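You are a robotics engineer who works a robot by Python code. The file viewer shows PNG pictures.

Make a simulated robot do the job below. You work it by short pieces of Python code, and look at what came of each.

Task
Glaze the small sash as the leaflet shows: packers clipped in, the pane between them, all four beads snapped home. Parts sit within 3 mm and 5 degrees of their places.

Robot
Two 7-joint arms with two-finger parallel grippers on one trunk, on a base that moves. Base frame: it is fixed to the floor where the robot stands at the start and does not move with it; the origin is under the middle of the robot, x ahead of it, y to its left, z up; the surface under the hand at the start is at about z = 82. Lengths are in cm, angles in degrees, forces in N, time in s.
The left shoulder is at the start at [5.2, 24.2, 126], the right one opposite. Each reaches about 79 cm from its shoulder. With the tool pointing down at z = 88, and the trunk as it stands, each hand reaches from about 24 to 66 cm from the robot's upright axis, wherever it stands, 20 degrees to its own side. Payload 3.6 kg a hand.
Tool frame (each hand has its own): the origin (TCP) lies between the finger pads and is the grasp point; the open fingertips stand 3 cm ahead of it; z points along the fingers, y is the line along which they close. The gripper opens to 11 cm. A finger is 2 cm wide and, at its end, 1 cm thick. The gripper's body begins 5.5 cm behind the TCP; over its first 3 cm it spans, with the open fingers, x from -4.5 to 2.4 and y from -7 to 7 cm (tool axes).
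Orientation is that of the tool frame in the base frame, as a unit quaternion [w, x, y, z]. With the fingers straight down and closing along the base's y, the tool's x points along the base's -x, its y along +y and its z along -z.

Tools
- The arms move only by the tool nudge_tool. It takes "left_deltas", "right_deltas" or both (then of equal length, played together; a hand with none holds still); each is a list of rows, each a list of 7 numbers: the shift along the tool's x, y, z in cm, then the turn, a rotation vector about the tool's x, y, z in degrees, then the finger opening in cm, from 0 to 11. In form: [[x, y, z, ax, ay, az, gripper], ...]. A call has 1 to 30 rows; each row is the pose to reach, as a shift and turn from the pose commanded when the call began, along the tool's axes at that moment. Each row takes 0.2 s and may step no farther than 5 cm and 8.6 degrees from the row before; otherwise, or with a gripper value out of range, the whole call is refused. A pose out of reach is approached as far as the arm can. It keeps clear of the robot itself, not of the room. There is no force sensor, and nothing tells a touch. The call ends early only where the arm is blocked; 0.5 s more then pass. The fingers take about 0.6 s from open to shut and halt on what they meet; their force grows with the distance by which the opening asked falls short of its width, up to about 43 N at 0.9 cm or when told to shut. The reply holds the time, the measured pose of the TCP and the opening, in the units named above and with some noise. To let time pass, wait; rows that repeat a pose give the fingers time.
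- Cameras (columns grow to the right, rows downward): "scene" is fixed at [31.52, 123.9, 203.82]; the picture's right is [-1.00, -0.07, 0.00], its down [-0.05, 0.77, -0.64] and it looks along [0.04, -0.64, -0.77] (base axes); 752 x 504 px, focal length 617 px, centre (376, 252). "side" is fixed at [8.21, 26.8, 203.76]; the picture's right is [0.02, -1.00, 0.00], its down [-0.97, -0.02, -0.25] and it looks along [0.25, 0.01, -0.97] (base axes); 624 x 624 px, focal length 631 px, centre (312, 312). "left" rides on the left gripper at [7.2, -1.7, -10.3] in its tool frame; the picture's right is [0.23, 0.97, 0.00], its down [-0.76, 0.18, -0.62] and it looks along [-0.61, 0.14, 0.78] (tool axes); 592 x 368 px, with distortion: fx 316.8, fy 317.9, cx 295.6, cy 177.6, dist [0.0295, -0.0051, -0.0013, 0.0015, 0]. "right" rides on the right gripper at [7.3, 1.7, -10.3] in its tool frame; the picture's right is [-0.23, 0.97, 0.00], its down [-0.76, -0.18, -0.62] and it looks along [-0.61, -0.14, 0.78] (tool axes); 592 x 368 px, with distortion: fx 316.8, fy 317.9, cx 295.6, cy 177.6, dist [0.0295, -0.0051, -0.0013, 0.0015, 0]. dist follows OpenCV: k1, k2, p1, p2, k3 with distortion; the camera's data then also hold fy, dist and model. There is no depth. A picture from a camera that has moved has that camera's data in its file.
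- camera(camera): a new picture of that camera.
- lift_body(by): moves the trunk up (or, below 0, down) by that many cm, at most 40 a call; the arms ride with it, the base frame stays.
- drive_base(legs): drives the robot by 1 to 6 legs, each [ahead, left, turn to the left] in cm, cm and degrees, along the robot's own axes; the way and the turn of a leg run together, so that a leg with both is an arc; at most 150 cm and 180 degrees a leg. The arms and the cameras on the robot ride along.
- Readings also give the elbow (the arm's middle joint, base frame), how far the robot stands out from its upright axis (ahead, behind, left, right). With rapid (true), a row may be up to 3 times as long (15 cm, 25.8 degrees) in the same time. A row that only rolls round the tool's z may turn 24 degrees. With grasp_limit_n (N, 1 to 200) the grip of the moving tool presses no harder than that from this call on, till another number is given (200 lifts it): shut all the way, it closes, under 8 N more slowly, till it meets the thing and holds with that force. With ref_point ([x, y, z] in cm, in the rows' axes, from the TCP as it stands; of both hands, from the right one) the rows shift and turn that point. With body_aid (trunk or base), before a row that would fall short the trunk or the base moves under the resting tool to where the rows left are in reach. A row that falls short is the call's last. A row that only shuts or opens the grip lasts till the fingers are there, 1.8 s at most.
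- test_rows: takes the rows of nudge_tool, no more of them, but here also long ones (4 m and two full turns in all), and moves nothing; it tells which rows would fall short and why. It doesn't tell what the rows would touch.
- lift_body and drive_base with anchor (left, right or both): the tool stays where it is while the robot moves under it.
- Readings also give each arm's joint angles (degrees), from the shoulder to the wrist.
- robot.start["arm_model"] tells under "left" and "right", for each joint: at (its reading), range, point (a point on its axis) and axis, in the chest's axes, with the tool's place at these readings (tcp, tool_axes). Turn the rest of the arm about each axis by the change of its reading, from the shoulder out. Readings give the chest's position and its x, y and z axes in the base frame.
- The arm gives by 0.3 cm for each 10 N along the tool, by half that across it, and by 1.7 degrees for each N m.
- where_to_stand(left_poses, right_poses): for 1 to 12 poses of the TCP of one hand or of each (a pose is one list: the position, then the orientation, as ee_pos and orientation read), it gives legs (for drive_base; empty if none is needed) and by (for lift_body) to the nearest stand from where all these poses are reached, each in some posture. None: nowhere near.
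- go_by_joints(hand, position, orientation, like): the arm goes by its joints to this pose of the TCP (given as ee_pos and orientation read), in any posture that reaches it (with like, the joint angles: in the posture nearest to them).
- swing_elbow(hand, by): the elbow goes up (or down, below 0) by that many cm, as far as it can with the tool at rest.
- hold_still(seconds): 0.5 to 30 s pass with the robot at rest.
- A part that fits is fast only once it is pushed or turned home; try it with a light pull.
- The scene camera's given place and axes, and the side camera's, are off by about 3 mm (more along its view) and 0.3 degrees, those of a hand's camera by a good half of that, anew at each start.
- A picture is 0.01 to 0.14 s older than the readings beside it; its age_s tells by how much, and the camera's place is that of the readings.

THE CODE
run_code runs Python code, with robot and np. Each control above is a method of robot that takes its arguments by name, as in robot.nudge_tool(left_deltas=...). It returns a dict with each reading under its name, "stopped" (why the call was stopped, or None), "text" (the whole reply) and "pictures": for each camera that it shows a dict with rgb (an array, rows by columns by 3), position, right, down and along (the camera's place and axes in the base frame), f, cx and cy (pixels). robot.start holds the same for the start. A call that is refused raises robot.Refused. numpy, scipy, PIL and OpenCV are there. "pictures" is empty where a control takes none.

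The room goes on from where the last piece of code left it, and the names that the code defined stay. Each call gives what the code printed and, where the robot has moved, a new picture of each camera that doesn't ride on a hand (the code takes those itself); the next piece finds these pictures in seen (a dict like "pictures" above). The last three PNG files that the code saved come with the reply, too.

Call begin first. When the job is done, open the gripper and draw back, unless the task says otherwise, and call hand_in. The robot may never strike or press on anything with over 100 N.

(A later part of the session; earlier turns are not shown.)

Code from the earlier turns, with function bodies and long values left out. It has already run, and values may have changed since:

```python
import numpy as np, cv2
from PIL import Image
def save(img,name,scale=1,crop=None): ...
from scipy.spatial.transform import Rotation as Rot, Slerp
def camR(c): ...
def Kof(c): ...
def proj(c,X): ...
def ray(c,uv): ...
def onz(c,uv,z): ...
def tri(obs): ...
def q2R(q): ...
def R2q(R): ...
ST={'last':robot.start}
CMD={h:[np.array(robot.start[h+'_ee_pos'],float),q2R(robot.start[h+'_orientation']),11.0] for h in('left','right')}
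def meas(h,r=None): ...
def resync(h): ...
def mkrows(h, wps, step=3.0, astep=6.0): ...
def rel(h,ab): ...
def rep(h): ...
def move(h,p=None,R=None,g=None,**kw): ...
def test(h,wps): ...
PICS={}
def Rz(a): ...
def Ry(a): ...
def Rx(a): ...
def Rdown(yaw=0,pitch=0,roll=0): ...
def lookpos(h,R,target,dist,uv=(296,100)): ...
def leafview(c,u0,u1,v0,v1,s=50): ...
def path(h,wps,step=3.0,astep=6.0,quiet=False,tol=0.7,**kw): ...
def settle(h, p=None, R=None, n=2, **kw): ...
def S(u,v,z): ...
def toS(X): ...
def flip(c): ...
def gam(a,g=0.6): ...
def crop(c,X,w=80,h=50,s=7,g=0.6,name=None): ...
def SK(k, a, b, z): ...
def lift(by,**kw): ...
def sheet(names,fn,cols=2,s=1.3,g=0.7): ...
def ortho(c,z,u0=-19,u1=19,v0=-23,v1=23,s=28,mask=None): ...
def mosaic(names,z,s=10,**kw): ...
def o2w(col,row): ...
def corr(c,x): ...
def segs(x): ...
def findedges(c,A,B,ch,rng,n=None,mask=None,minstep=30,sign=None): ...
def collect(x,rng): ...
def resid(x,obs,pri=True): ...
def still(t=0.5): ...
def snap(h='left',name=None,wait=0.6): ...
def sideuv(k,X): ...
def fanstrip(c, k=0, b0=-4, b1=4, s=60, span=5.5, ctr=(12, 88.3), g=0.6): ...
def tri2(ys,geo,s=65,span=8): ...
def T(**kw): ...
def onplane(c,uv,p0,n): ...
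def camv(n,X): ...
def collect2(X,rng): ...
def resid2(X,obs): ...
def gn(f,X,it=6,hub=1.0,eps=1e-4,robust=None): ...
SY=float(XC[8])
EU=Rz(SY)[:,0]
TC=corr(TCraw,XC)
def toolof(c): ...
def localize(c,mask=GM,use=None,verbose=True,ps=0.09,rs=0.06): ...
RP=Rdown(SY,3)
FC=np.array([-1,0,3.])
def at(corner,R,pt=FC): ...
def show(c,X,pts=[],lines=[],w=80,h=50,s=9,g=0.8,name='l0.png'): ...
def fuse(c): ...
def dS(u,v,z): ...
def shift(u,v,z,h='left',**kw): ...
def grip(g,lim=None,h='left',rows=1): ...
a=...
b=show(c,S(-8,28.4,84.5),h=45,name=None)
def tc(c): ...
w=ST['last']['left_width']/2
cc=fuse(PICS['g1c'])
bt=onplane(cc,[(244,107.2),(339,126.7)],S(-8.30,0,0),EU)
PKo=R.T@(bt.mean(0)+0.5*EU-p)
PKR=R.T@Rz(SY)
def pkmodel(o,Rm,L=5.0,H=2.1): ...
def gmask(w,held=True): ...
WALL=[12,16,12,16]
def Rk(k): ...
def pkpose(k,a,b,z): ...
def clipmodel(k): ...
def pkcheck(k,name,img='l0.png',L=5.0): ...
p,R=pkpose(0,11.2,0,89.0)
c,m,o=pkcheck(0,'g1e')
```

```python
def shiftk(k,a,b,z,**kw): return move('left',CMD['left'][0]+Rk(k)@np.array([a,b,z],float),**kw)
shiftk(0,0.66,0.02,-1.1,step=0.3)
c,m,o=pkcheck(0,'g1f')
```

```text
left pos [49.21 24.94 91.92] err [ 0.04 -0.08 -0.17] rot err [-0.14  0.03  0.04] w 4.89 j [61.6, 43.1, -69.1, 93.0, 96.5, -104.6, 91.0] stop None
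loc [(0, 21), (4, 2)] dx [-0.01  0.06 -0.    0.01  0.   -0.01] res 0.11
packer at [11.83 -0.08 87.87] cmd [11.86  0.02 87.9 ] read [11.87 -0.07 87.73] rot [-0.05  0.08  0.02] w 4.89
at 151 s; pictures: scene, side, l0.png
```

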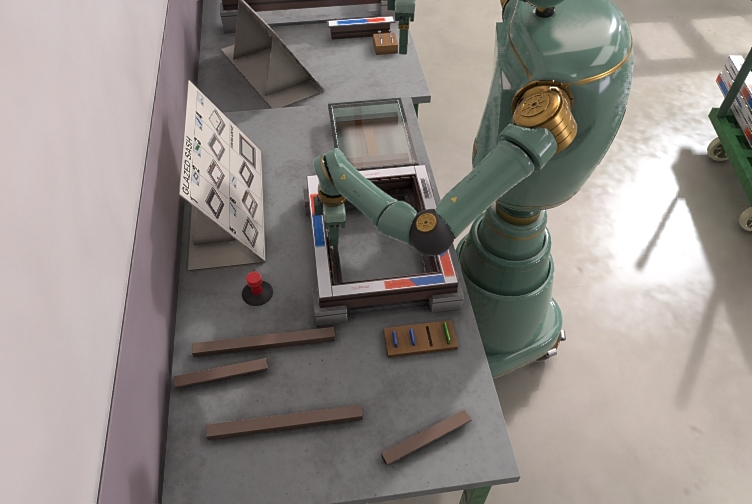

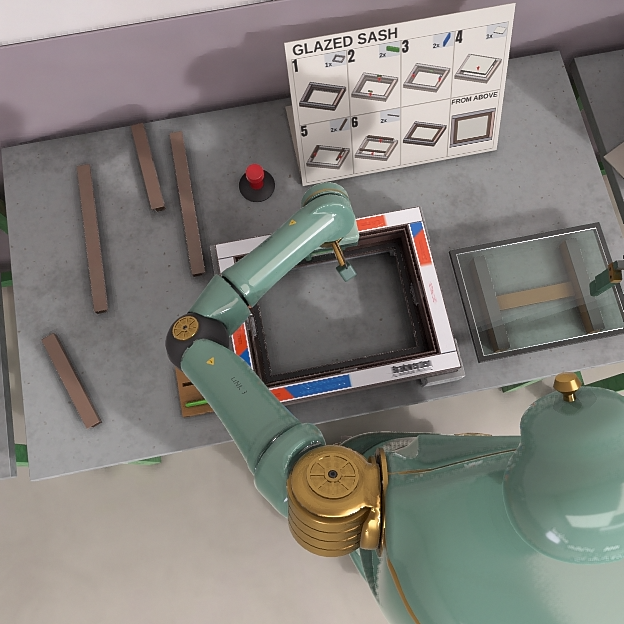

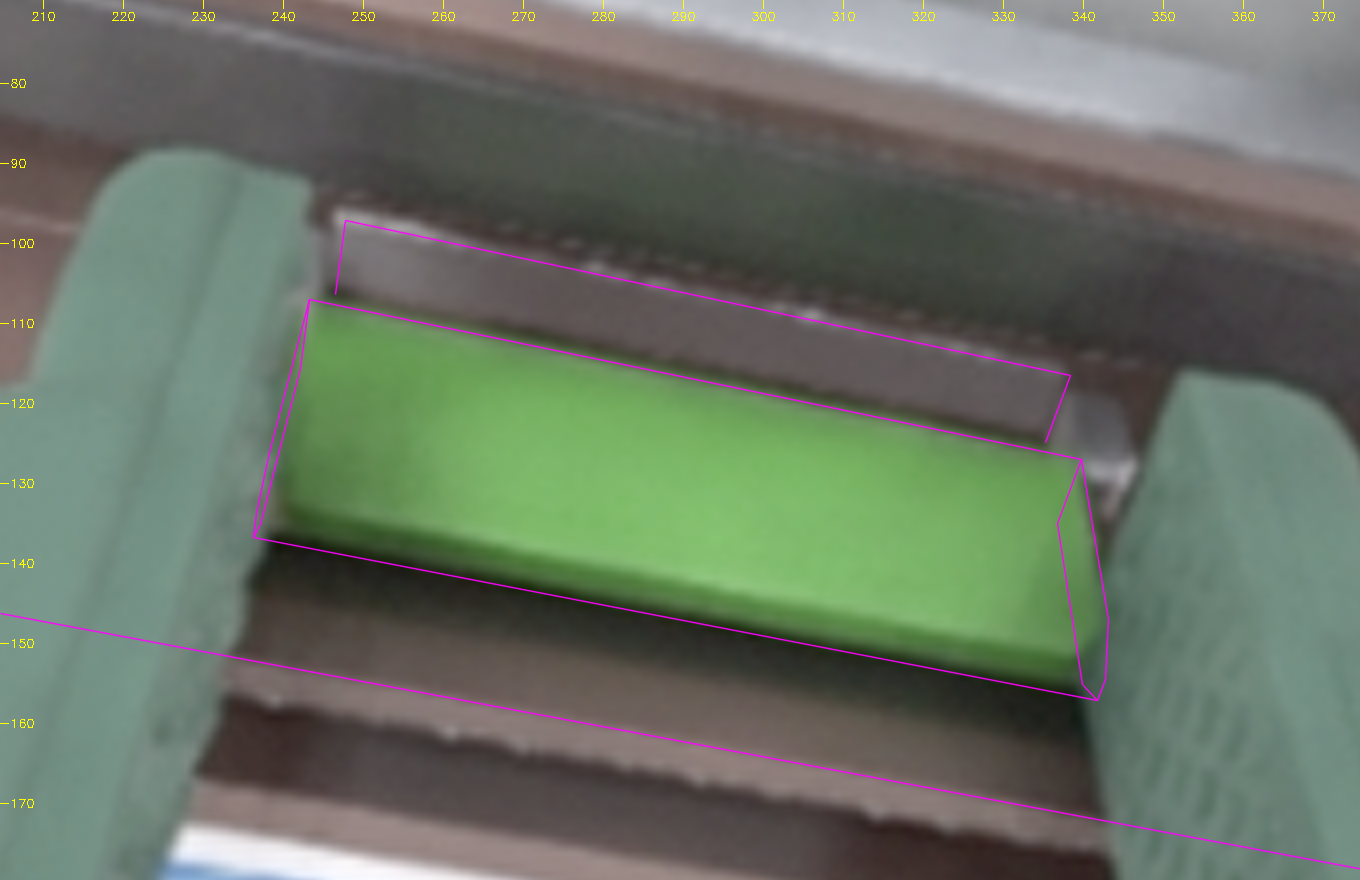

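```python
shiftk(0,0.12,0.03,-0.3,step=0.15)
shiftk(0,0,0,-0.75,step=0.12)
c,m,o=pkcheck(0,'g1g')
```

```text
left pos [49.25 25.06 91.79] err [-0.03 -0.02  0.  ] rot err [0.04 0.39 0.28] w 4.89 j [61.5, 43.1, -69.1, 92.6, 96.5, -104.5, 90.8] stop None
left pos [49.41 25.05 91.07] err [ 0.13 -0.03  0.03] rot err [-0.03  0.04  0.05] w 4.89 j [60.7, 42.7, -69.1, 91.9, 95.1, -103.3, 89.9] stop None
loc [(0, 19)] dx [ 0.01 -0.06  0.   -0.01 -0.    0.  ] res 0.10
packer at [12.01  0.06 86.76] cmd [11.98  0.05 86.85] read [12.08  0.   86.87] rot [0.04 0.04 0.11] w 4.89
at 154 s; pictures: scene, side, l0.png
```

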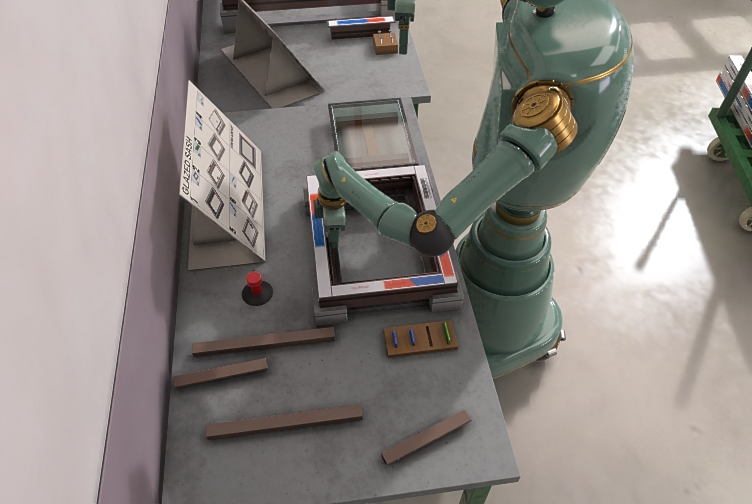

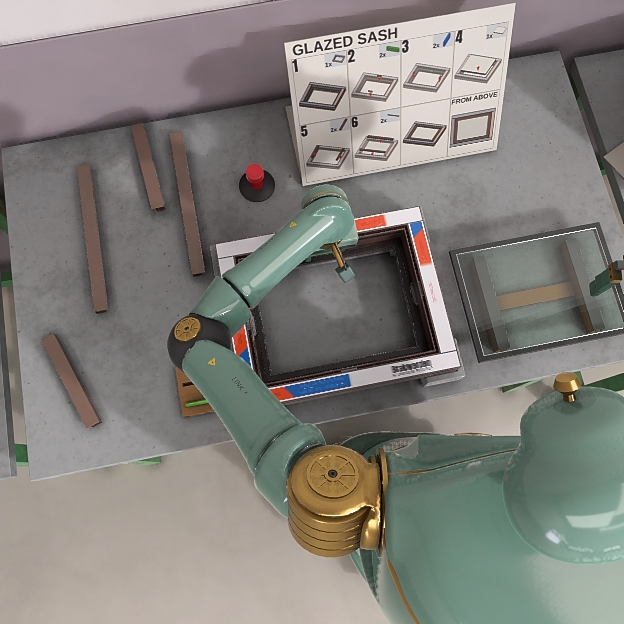

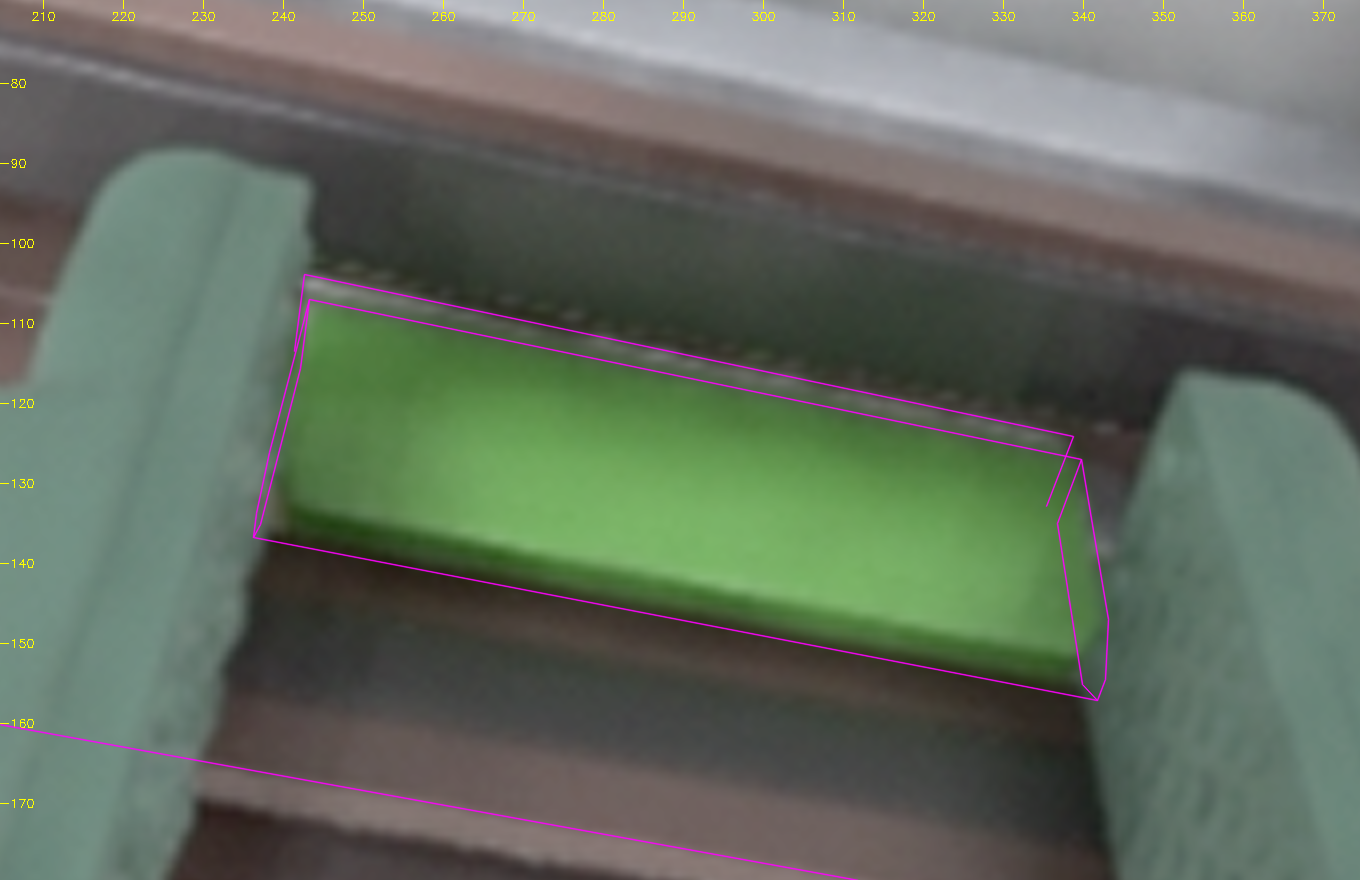

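```python
ims=[]
for i in range(3):
    shiftk(0,0,0,-0.25,step=0.1,quiet=True)
    c,m,o=pkcheck(0,'g1h%d'%i,img=None)
    ims.append(crop(c,c['position']+ray(c,(290,130))[0]*16,75,32,8,0.6)[0])
Image.fromarray(np.vstack(ims)).save('l0.png')
```

```text
loc [(0, 19)] dx [ 0.01 -0.05  0.   -0.01 -0.    0.01] res 0.09
packer at [12.02  0.01 86.79] cmd [11.98  0.05 86.6 ] read [12.09 -0.04 86.9 ] rot [-0.03 -0.05  0.2 ] w 4.89
loc [(0, 20)] dx [-0.    0.01 -0.   -0.    0.    0.01] res 0.10
packer at [11.94 -0.15 86.87] cmd [11.98  0.05 86.35] read [12.11 -0.05 86.9 ] rot [-0.04 -0.3   0.16] w 4.89
PROBLEM time_s: 157.7
left_ee_pos: [49.4, 25.0, 91.02]
left_orientation: [0.03, -0.107, 0.994, 0.003]
left_width: 4.91
left_joint angles: [60.5, 42.6, -69.0, 91.8, 94.4, -102.9, 89.8]
left_elbow: [26.15, 43.11, 112.92]
right_ee_pos: [34.84, -20.16, 118.66]
right_orientation: [0.001, 0.0, 1.0, 0.001]
right_width: 11.01
right_joint angles: [135.7, 49.7, -111.9, 126.6, 147.6, -100.8, 101.5]
right_elbow: [22.74, -46.15, 139.3]
left joints allow a turn about the tool's z of: [260.0, -80.0]
trunk travel left (down, up): [-37.0, 39.3]
robot x, y, heading: [-0.53, 0.0, 0.2]
stands out: [53.7, 28.5, 50.7, 53.4]
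chest position: [3.05, -0.04, 126.03]
chest axes: [[0.9961, 0.0001, -0.0881], [0.0, 1.0, 0.0006], [0.0881, -0.0006, 0.9961]]
left pos [49.4  25.   91.02] err [ 0.12 -0.08  0.73] rot err [ 0.03 -0.53  0.16] w 4.91 j [60.5, 42.6, -69.0, 91.8, 94.4, -102.9, 89.8] stop None
Traceback (most recent call last):
  File "code38", line 4, in <module>
    shiftk(0,0,0,-0.25,step=0.1,quiet=True)
    ~~~~~~^^^^^^^^^^^^^^^^^^^^^^^^^^^^^^^^^
  File "code36", line 2, in shiftk
    def shiftk(k,a,b,z,**kw): return move('left',CMD['left'][0]+Rk(k)@np.array([a,b,z],float),**kw)
                                     ~~~~^^^^^^^^^^^^^^^^^^^^^^^^^^^^^^^^^^^^^^^^^^^^^^^^^^^^^^^^^^
  File "code3", line 44, in move
    def move(h,p=None,R=None,g=None,**kw): return path(h,[(p,R,g)],**kw)
                                                  ~~~~^^^^^^^^^^^^^^^^^^
  File "code6", line 11, in path
    print('PROBLEM',r['text']); rep(h); resync(h); raise RuntimeError('stopped')
                                                   ^^^^^^^^^^^^^^^^^^^^^^^^^^^^^
RuntimeError: stopped
at 158 s; pictures: scene, side
```

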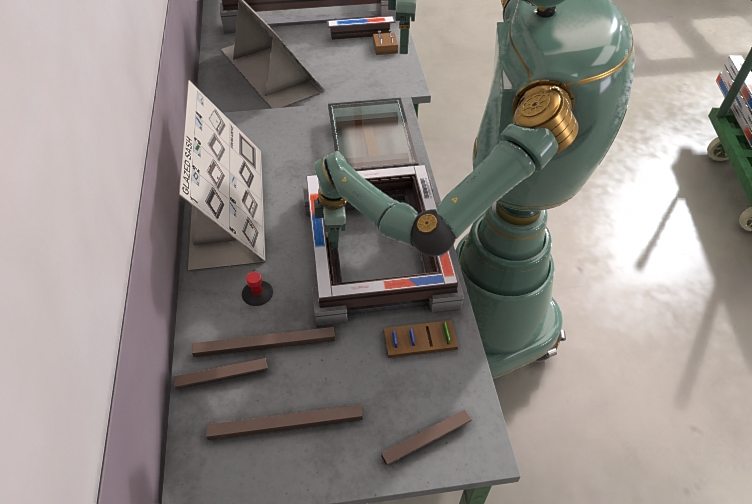

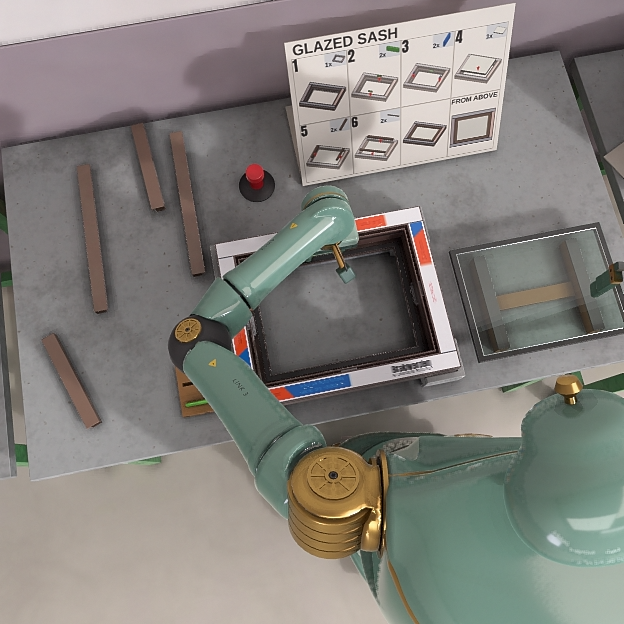

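```python
CMD['left'][0],CMD['left'][1]=pkpose(0,11.98,0.05,86.1); print(CMD['left'][0])
c,m,o=pkcheck(0,'g1h2',img=None)
ims=[crop(PICS[n],PICS[n]['position']+ray(PICS[n],(290,125))[0]*16,75,30,8,0.6)[0] for n in('g1g','g1h1','g1h2')]
Image.fromarray(np.vstack(ims)).save('l0.png')
```

```text
[49.28 25.08 90.29]
loc [(0, 19)] dx [ 0.01 -0.07  0.   -0.02  0.    0.07] res 0.22
packer at [12.03  0.02 86.72] cmd [11.98  0.05 86.1 ] read [12.1  -0.05 86.84] rot [-0.01 -0.36  0.19] w 4.89
at 158 s; pictures: scene, side, l0.png
```

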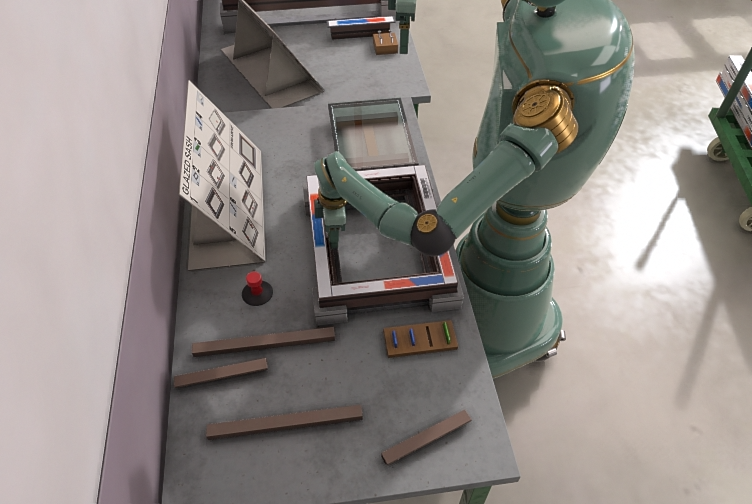

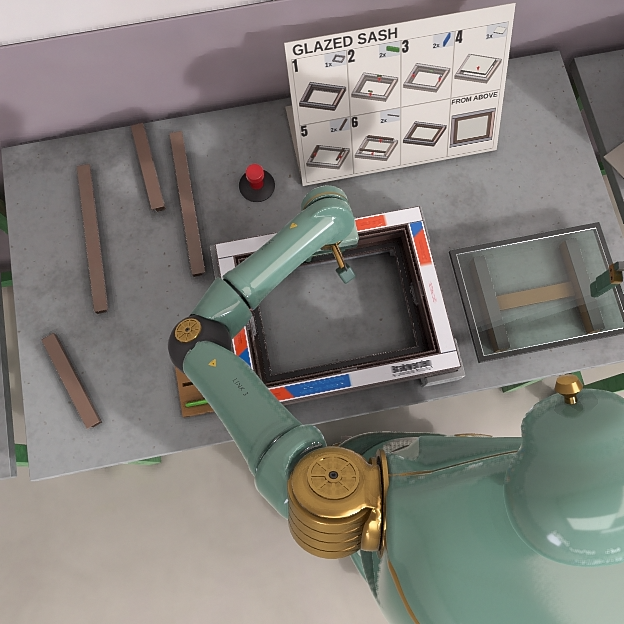

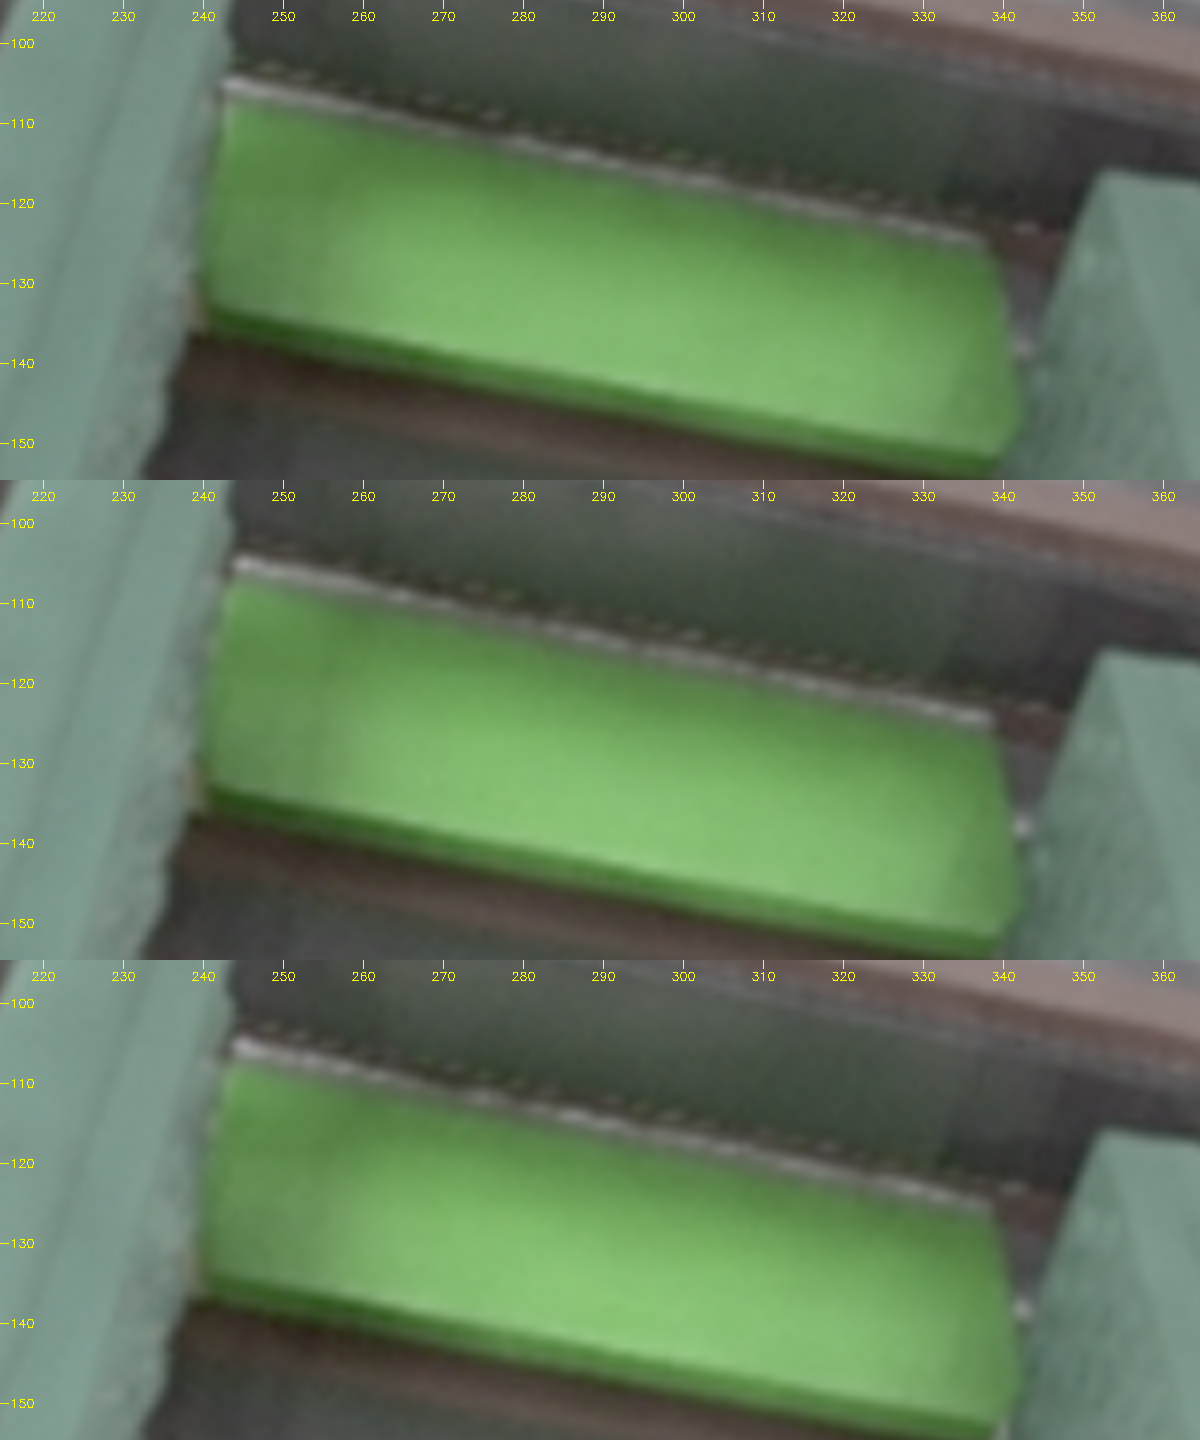

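```python
def track(c0,c1,box):
    x0,y0,x1,y1=box
    a=cv2.cvtColor(c0['rgb'],cv2.COLOR_RGB2GRAY).astype(np.float32); b=cv2.cvtColor(c1['rgb'],cv2.COLOR_RGB2GRAY).astype(np.float32)
    W=np.array([[1,0,x0],[0,1,y0]],np.float32)
    try: cc,W=cv2.findTransformECC(a[y0:y1,x0:x1],b,W,cv2.MOTION_TRANSLATION,(3,100,1e-6),None,1)
    except Exception as e: return None
    return W[:,2]-[x0,y0]
ims=[]
for i,z in enumerate((86.75,87.0,87.15)):
    p,R=pkpose(0,11.98,0.05,z); move('left',p,R,step=0.15,quiet=True,tol=1.5)
    c,m,o=pkcheck(0,'g1i%d'%i,img=None); print(track(PICS['g1g'],c,(440,60,585,190)))
    ims.append(crop(c,c['position']+ray(c,(290,125))[0]*16,75,30,8,0.6)[0])
Image.fromarray(np.vstack(ims)).save('l0.png')
```

```text
loc [(0, 20)] dx [ 0.02 -0.09  0.01 -0.02  0.    0.05] res 0.16
packer at [11.88 -0.08 86.87] cmd [11.98  0.05 86.75] read [12.1  -0.05 86.84] rot [ 0.01 -0.12  0.24] w 4.89
[1.35 0.88]
loc [(0, 19)] dx [ 0.02 -0.09  0.01 -0.01 -0.   -0.02] res 0.12
packer at [11.95 -0.07 86.8 ] cmd [11.98  0.05 87.  ] read [12.09 -0.06 86.84] rot [-0.03  0.04  0.21] w 4.89
[1.   0.92]
loc [(0, 20)] dx [ 0.02 -0.1   0.01 -0.01 -0.   -0.02] res 0.19
packer at [11.93 -0.09 86.83] cmd [11.98  0.05 87.15] read [12.1  -0.06 86.87] rot [-0.07  0.12  0.2 ] w 4.89
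[0.88 0.89]
at 162 s; pictures: scene, side, l0.png
```

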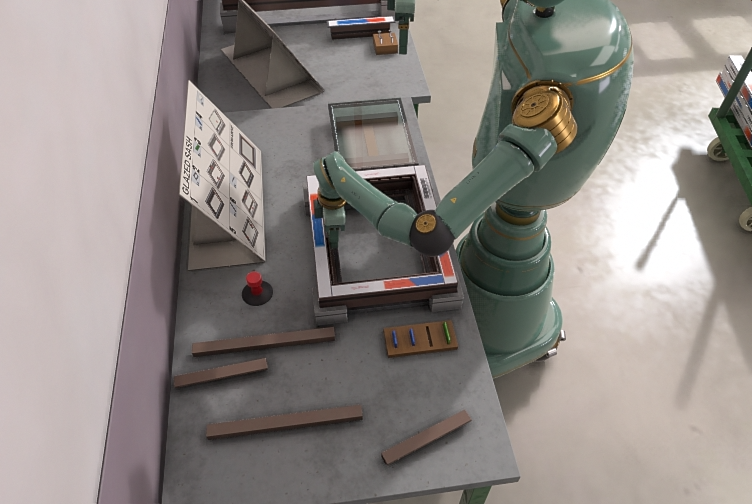

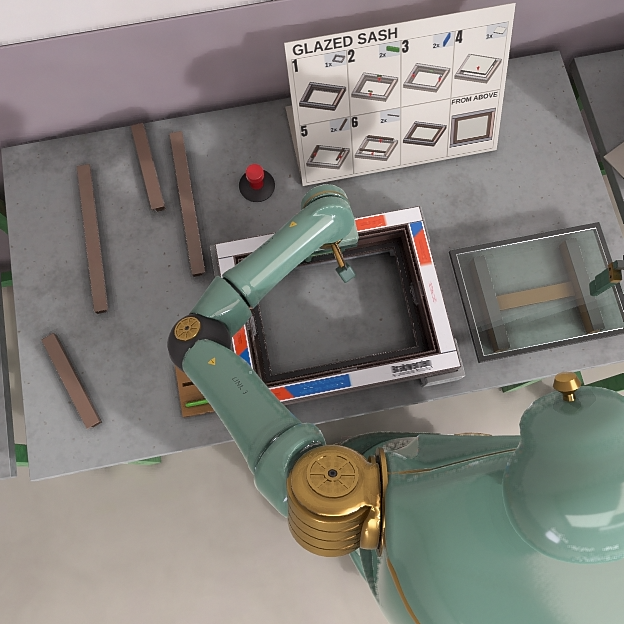

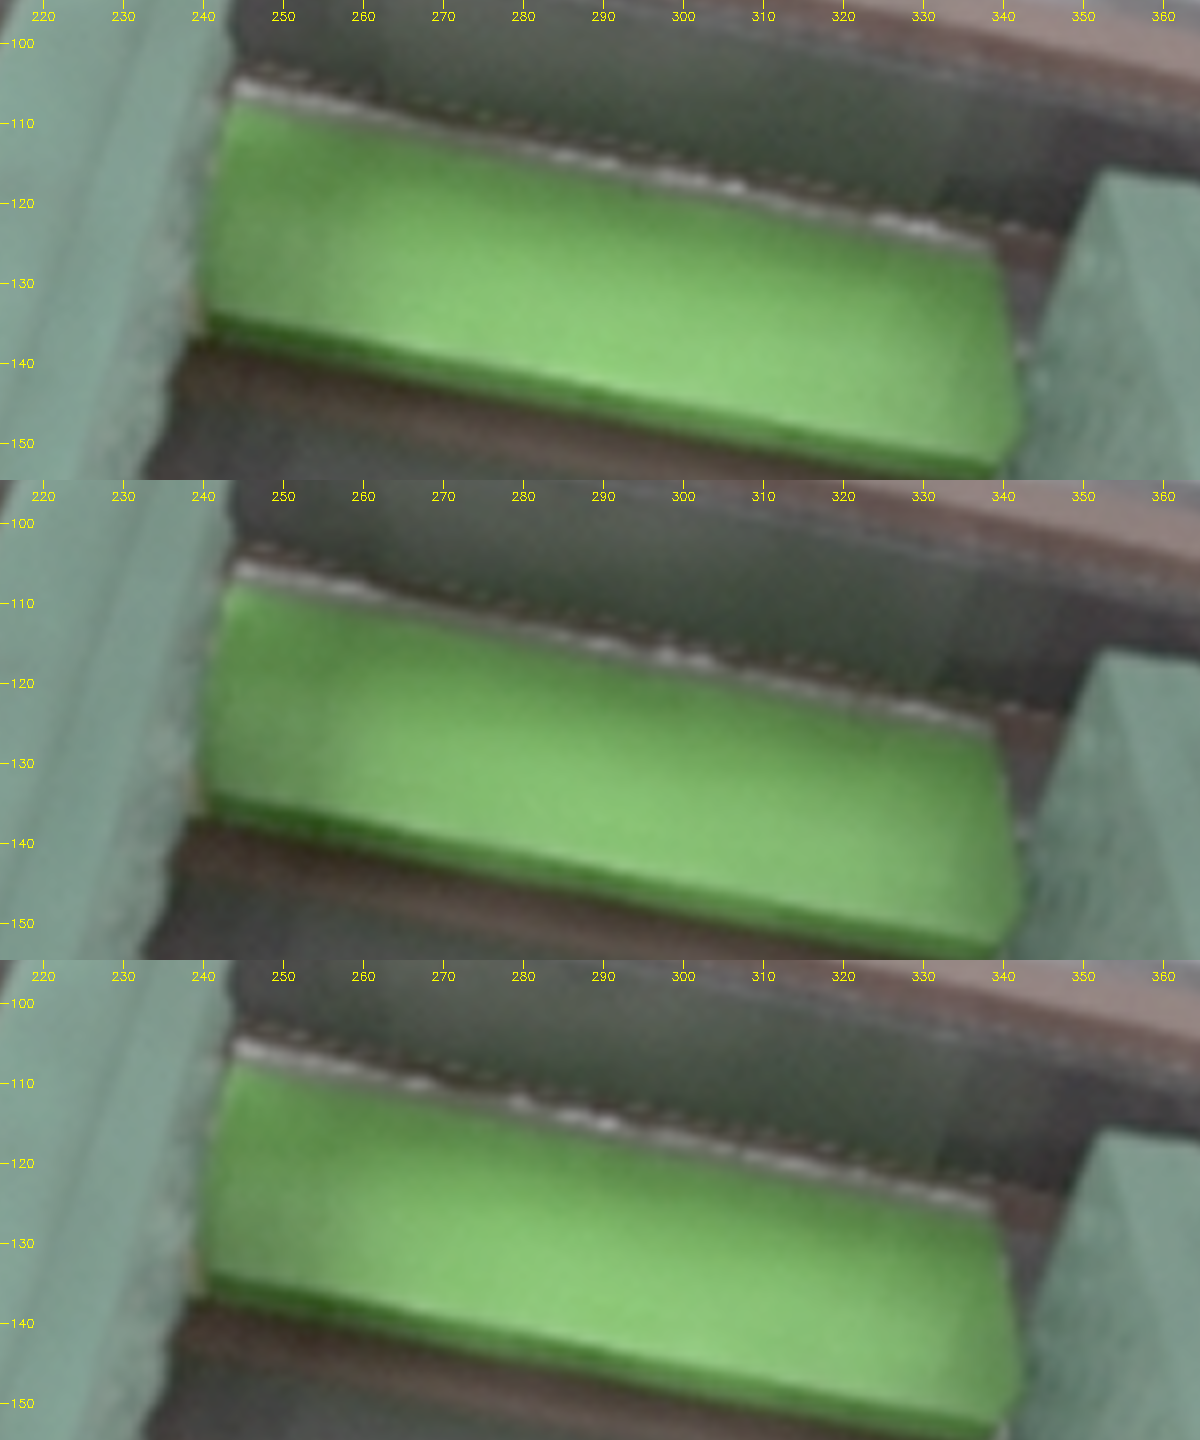

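```python
p,R=pkpose(0,11.98,0.0,86.8); move('left',p,R,step=0.15,quiet=True,tol=1.5)
grip(6.6)
shiftk(0,-0.5,0,1.5,step=0.5,quiet=True); shiftk(0,-1,0,4,step=1.5,quiet=True)
move('left',S(13,1.5,96),Rdown(SY,-20),g=11,step=2,astep=4)
c=localize(snap('left','g1j'))
a=show(c,S(12,0,87.5),lines=pkmodel(SK(0,12,0,86.62),Rk(0),5,2.0),w=70,h=32,s=10,name=None)
b=crop(c,S(12,0,87.5),70,32,10)[0]
Image.fromarray(np.vstack([a,b])).save('l0.png')
move('left',S(5,10,101),Rdown(SY,0),step=2,quiet=True)
move('left',S(-12,28.4,100),RP,step=2,g=6.6,quiet=True)
move('left',at(S(-11.88,28.5,85.8),RP),RP,step=1.5)
c=fuse(snap('left','g2a')); p,R=toolof(c); print('finger corner',toS(p+R@FC))
show(c,S(-12,28.4,84.5),pts=[S(-12.41,28.5+b,83.42) for b in(-2.7,2.7)],name='l1.png',h=40)
```

```text
width 6.59 None
left pos [51.2  26.96 95.98] err [ 0.16  0.03 -0.02] rot err [ 0.03  0.05 -0.35] w 10.97 j [73.7, 34.5, -73.6, 64.9, 130.5, -126.5, 86.2] stop None
loc [(0, 28), (2, 10), (4, 24), (6, 5), (8, 8)] dx [-0.05  0.02 -0.01  0.    0.01  0.  ] res 0.07
left pos [19.82 47.61 88.57] err [ 0.03 -0.06 -0.17] rot err [-0.06 -0.23 -0.3 ] w 6.56 j [55.1, 105.7, -100.6, 126.2, 74.7, -49.4, 57.3] stop None
finger corner [-11.85  28.42  85.62]
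at 176 s; pictures: scene, side, l0.png, l1.png
```

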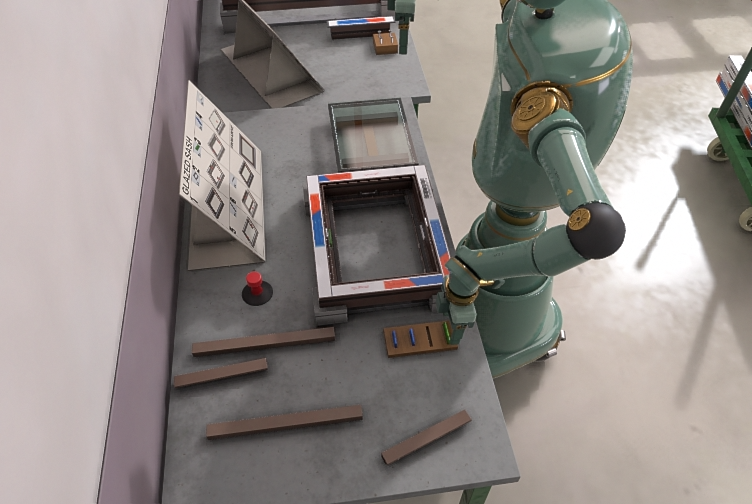

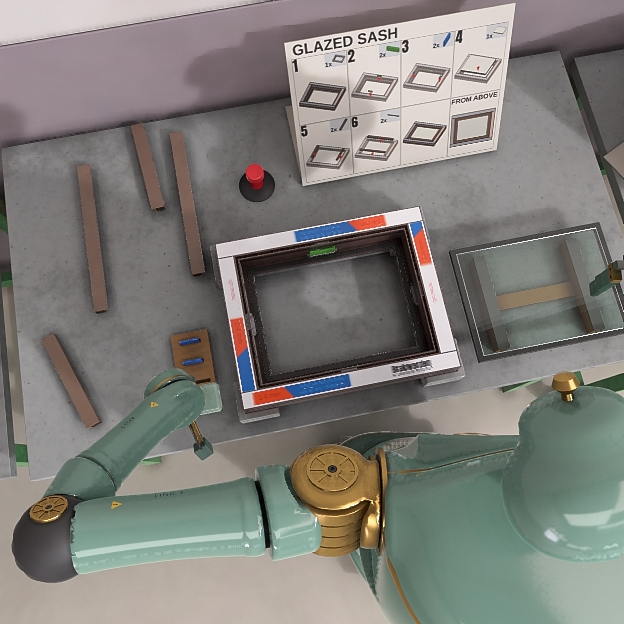

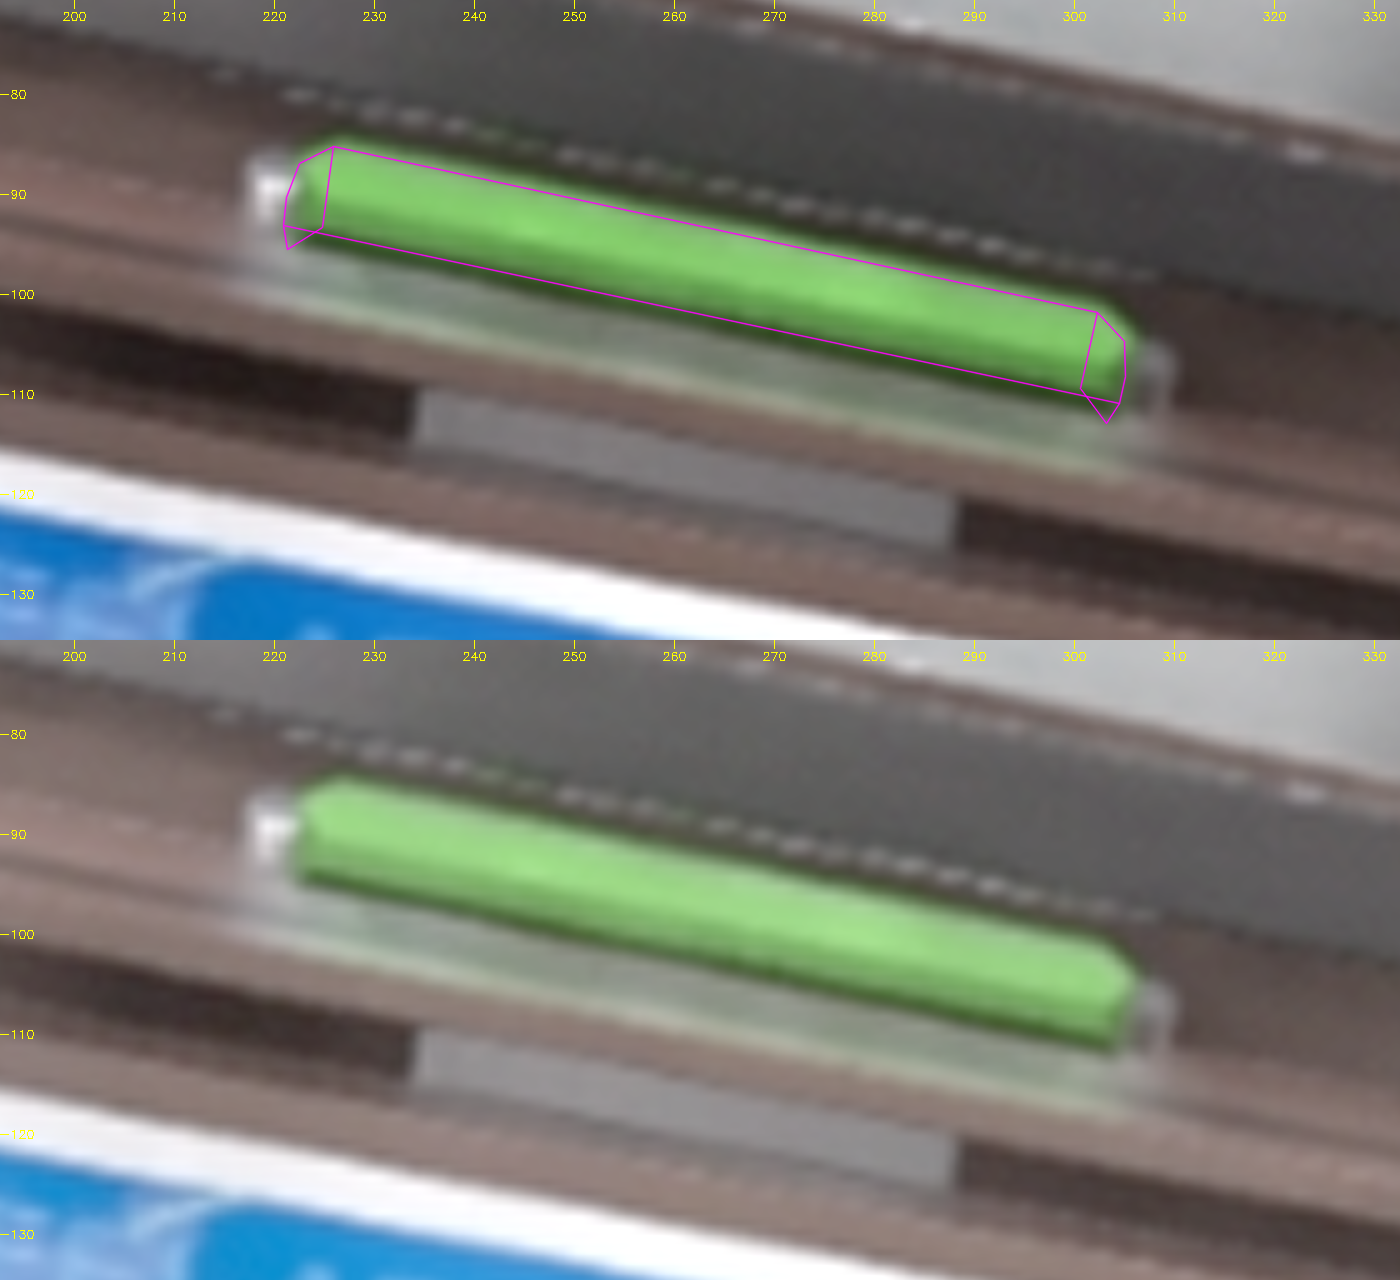

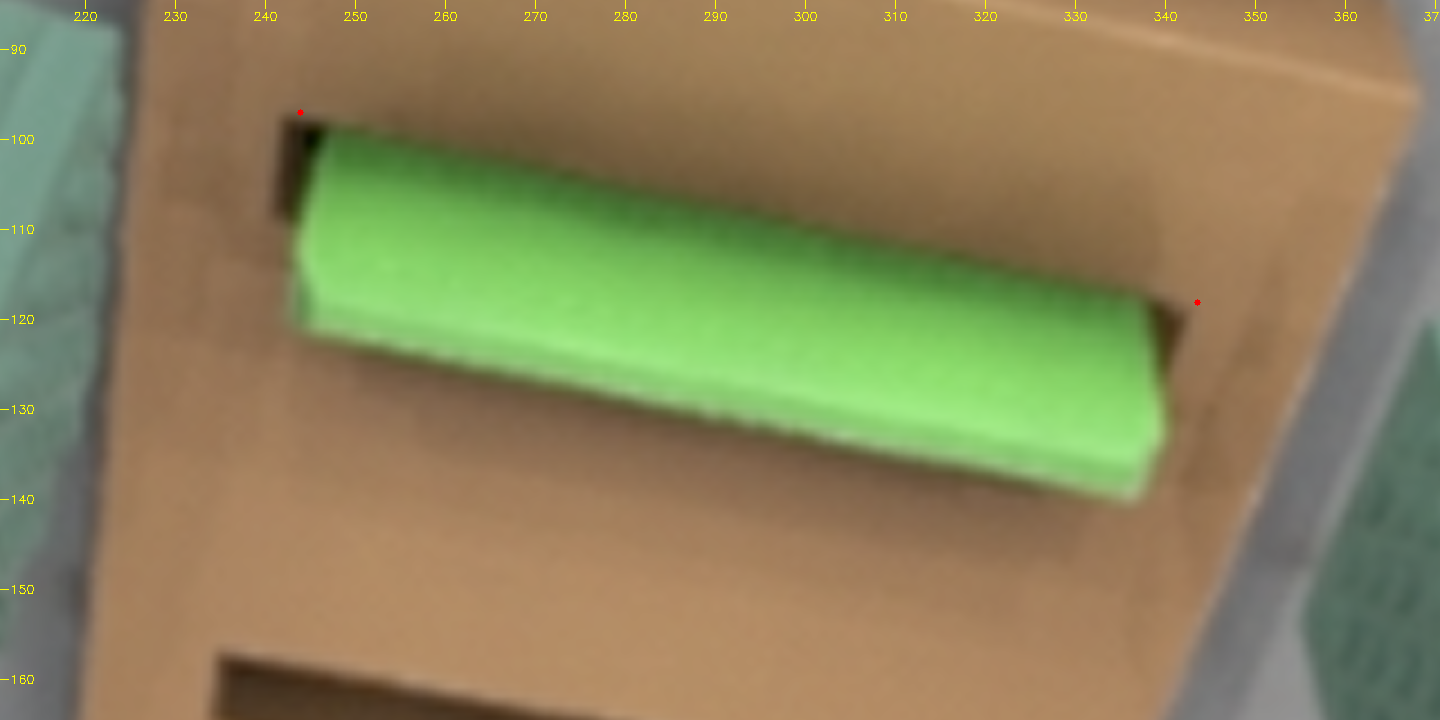

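```python
sl=toS(onz(c,[(241.8,97.3),(342.3,119)],83.42)); print(sl)
shift(-0.03,0.02,-1.55,step=0.5)
grip(0,20)
cg=fuse(snap('left','g2c')); p,R=toolof(cg); print('finger corner',toS(p+R@FC),ST['last']['left_width'])
a=crop(cg,cg['position']+ray(cg,(290,130))[0]*16,75,35,9,0.8)[0]
shift(0,0,1.5,step=0.4); shift(0,0,11,step=2)
move('left',S(-2,5,100),RP,step=2.5)
c=snap('left','g2d')
b=show(tc(c),TC['position']+ray(TC,(290,130))[0]*16,lines=pkmodel(PKo,PKR,5,2.0),w=75,h=35,name=None)
Image.fromarray(np.vstack([a,b])).save('l0.png')
```

```text
[[-12.37  25.7   83.42]
 [-12.34  31.15  83.42]]
left pos [19.84 47.76 87.06] err [ 0.08  0.08 -0.13] rot err [-0.19 -0.13 -0.42] w 6.56 j [54.5, 103.3, -102.1, 124.1, 71.9, -47.3, 58.6] stop None
width 4.89 None
finger corner [-11.85  28.54  84.07] 4.89
left pos [19.79 47.82 88.59] err [ 0.03  0.14 -0.1 ] rot err [-0.2  -0.13 -0.08] w 4.89 j [54.4, 105.6, -99.8, 125.9, 75.1, -49.3, 57.3] stop None
left pos [19.69 47.76 99.55] err [-0.07  0.08 -0.14] rot err [-0.2  -0.13 -0.08] w 4.89 j [57.4, 120.9, -83.9, 136.1, 99.2, -64.6, 49.0] stop None
left pos [35.7  27.01 99.86] err [ 0.06 -0.1  -0.14] rot err [-0.2  -0.13  0.04] w 4.89 j [62.2, 64.8, -67.0, 131.1, 109.1, -112.8, 112.4] stop None
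at 185 s; pictures: scene, side, l0.png
```

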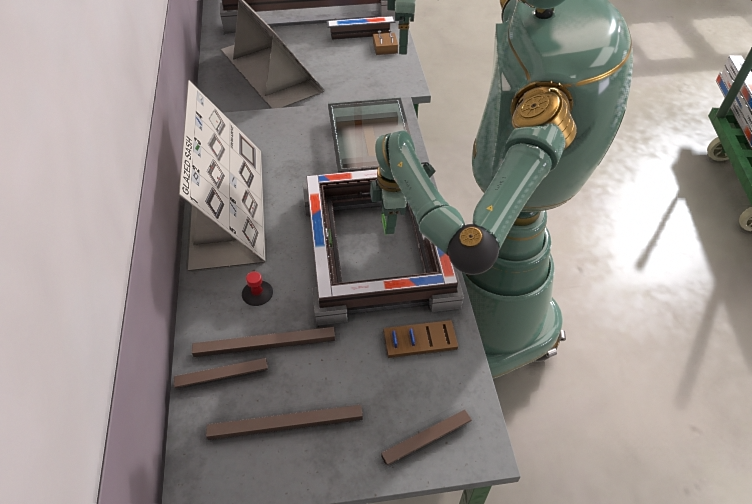

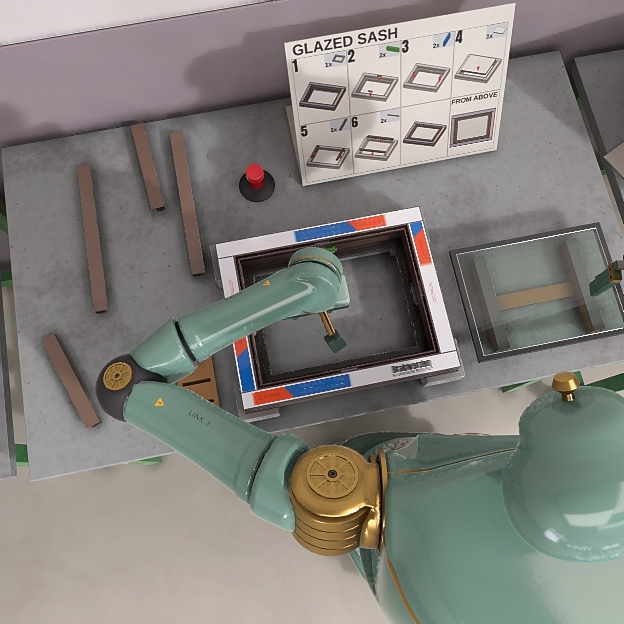

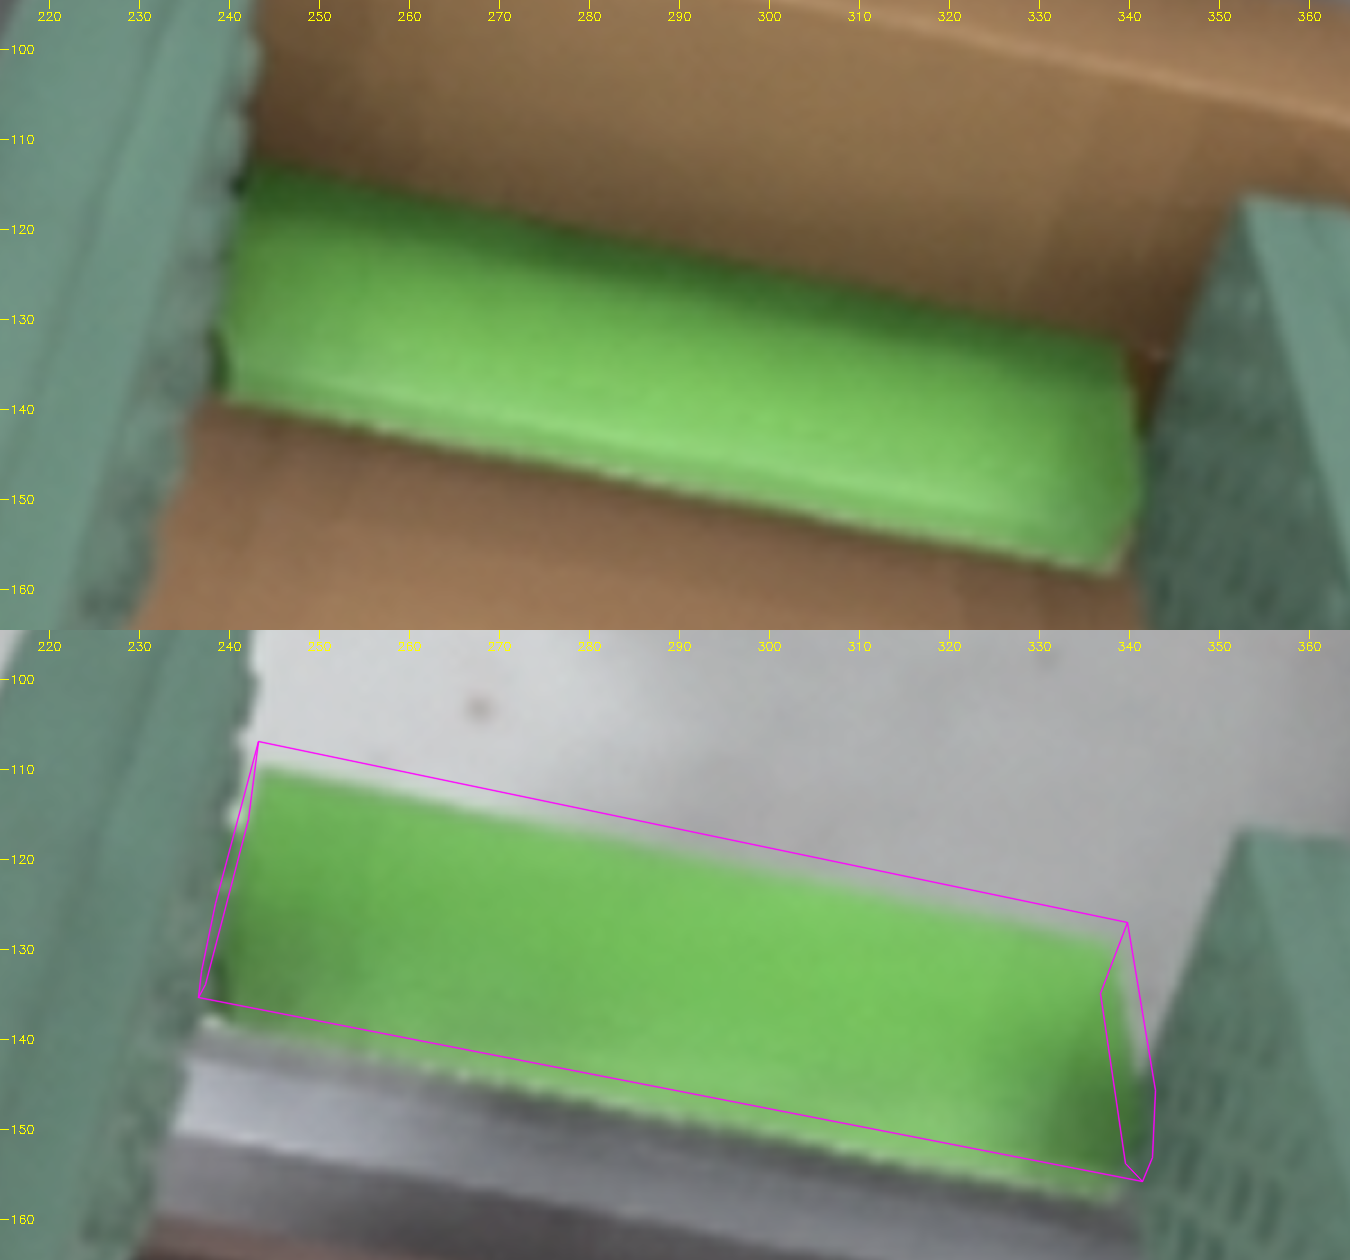

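```python
PKo1=PKo.copy(); PKo=PKo1+[-0.13,-0.04,-0.02]
def lift(by,**kw):
    p0=meas('left')[0]; r=robot.lift_body(by=by,**kw); ST['last']=r; still(0.5); resync('left'); resync('right'); print(r['stopped'],r['trunk travel left (down, up)'],meas('left')[0]-p0); return r
move('left',S(0,0,99),RP,step=2,quiet=True)
lift(7)
p,R=pkpose(2,10.5,0,93); p2,_=pkpose(2,11.3,0,89)
wps=[(S(0,0,102),Rdown(SY-90,3),None),(S(-3,0,101),R,None),(p,R,None)]
t=test('left',wps+[(p2,R,None),(p2+[-1,0,-3],R,None)])
if 'every' in t['text']:
    path('left',wps,step=2); move('left',p2,R,step=1)
    c,m,o=pkcheck(2,'g2e')
```

```text
None [-44.0, 32.3] [-0.24  0.07  7.04]
left hand would fall short: row 2, 3, 4, 5 (row 2: joint 3, 7 at its end (1 is at the shoulder); short by 1.6 cm and 110.0 degrees; another posture of the arm reaches the last pose; with body_aid the robot looks for a place from which the rows are in reach)
at 188 s; pictures: scene, side
```

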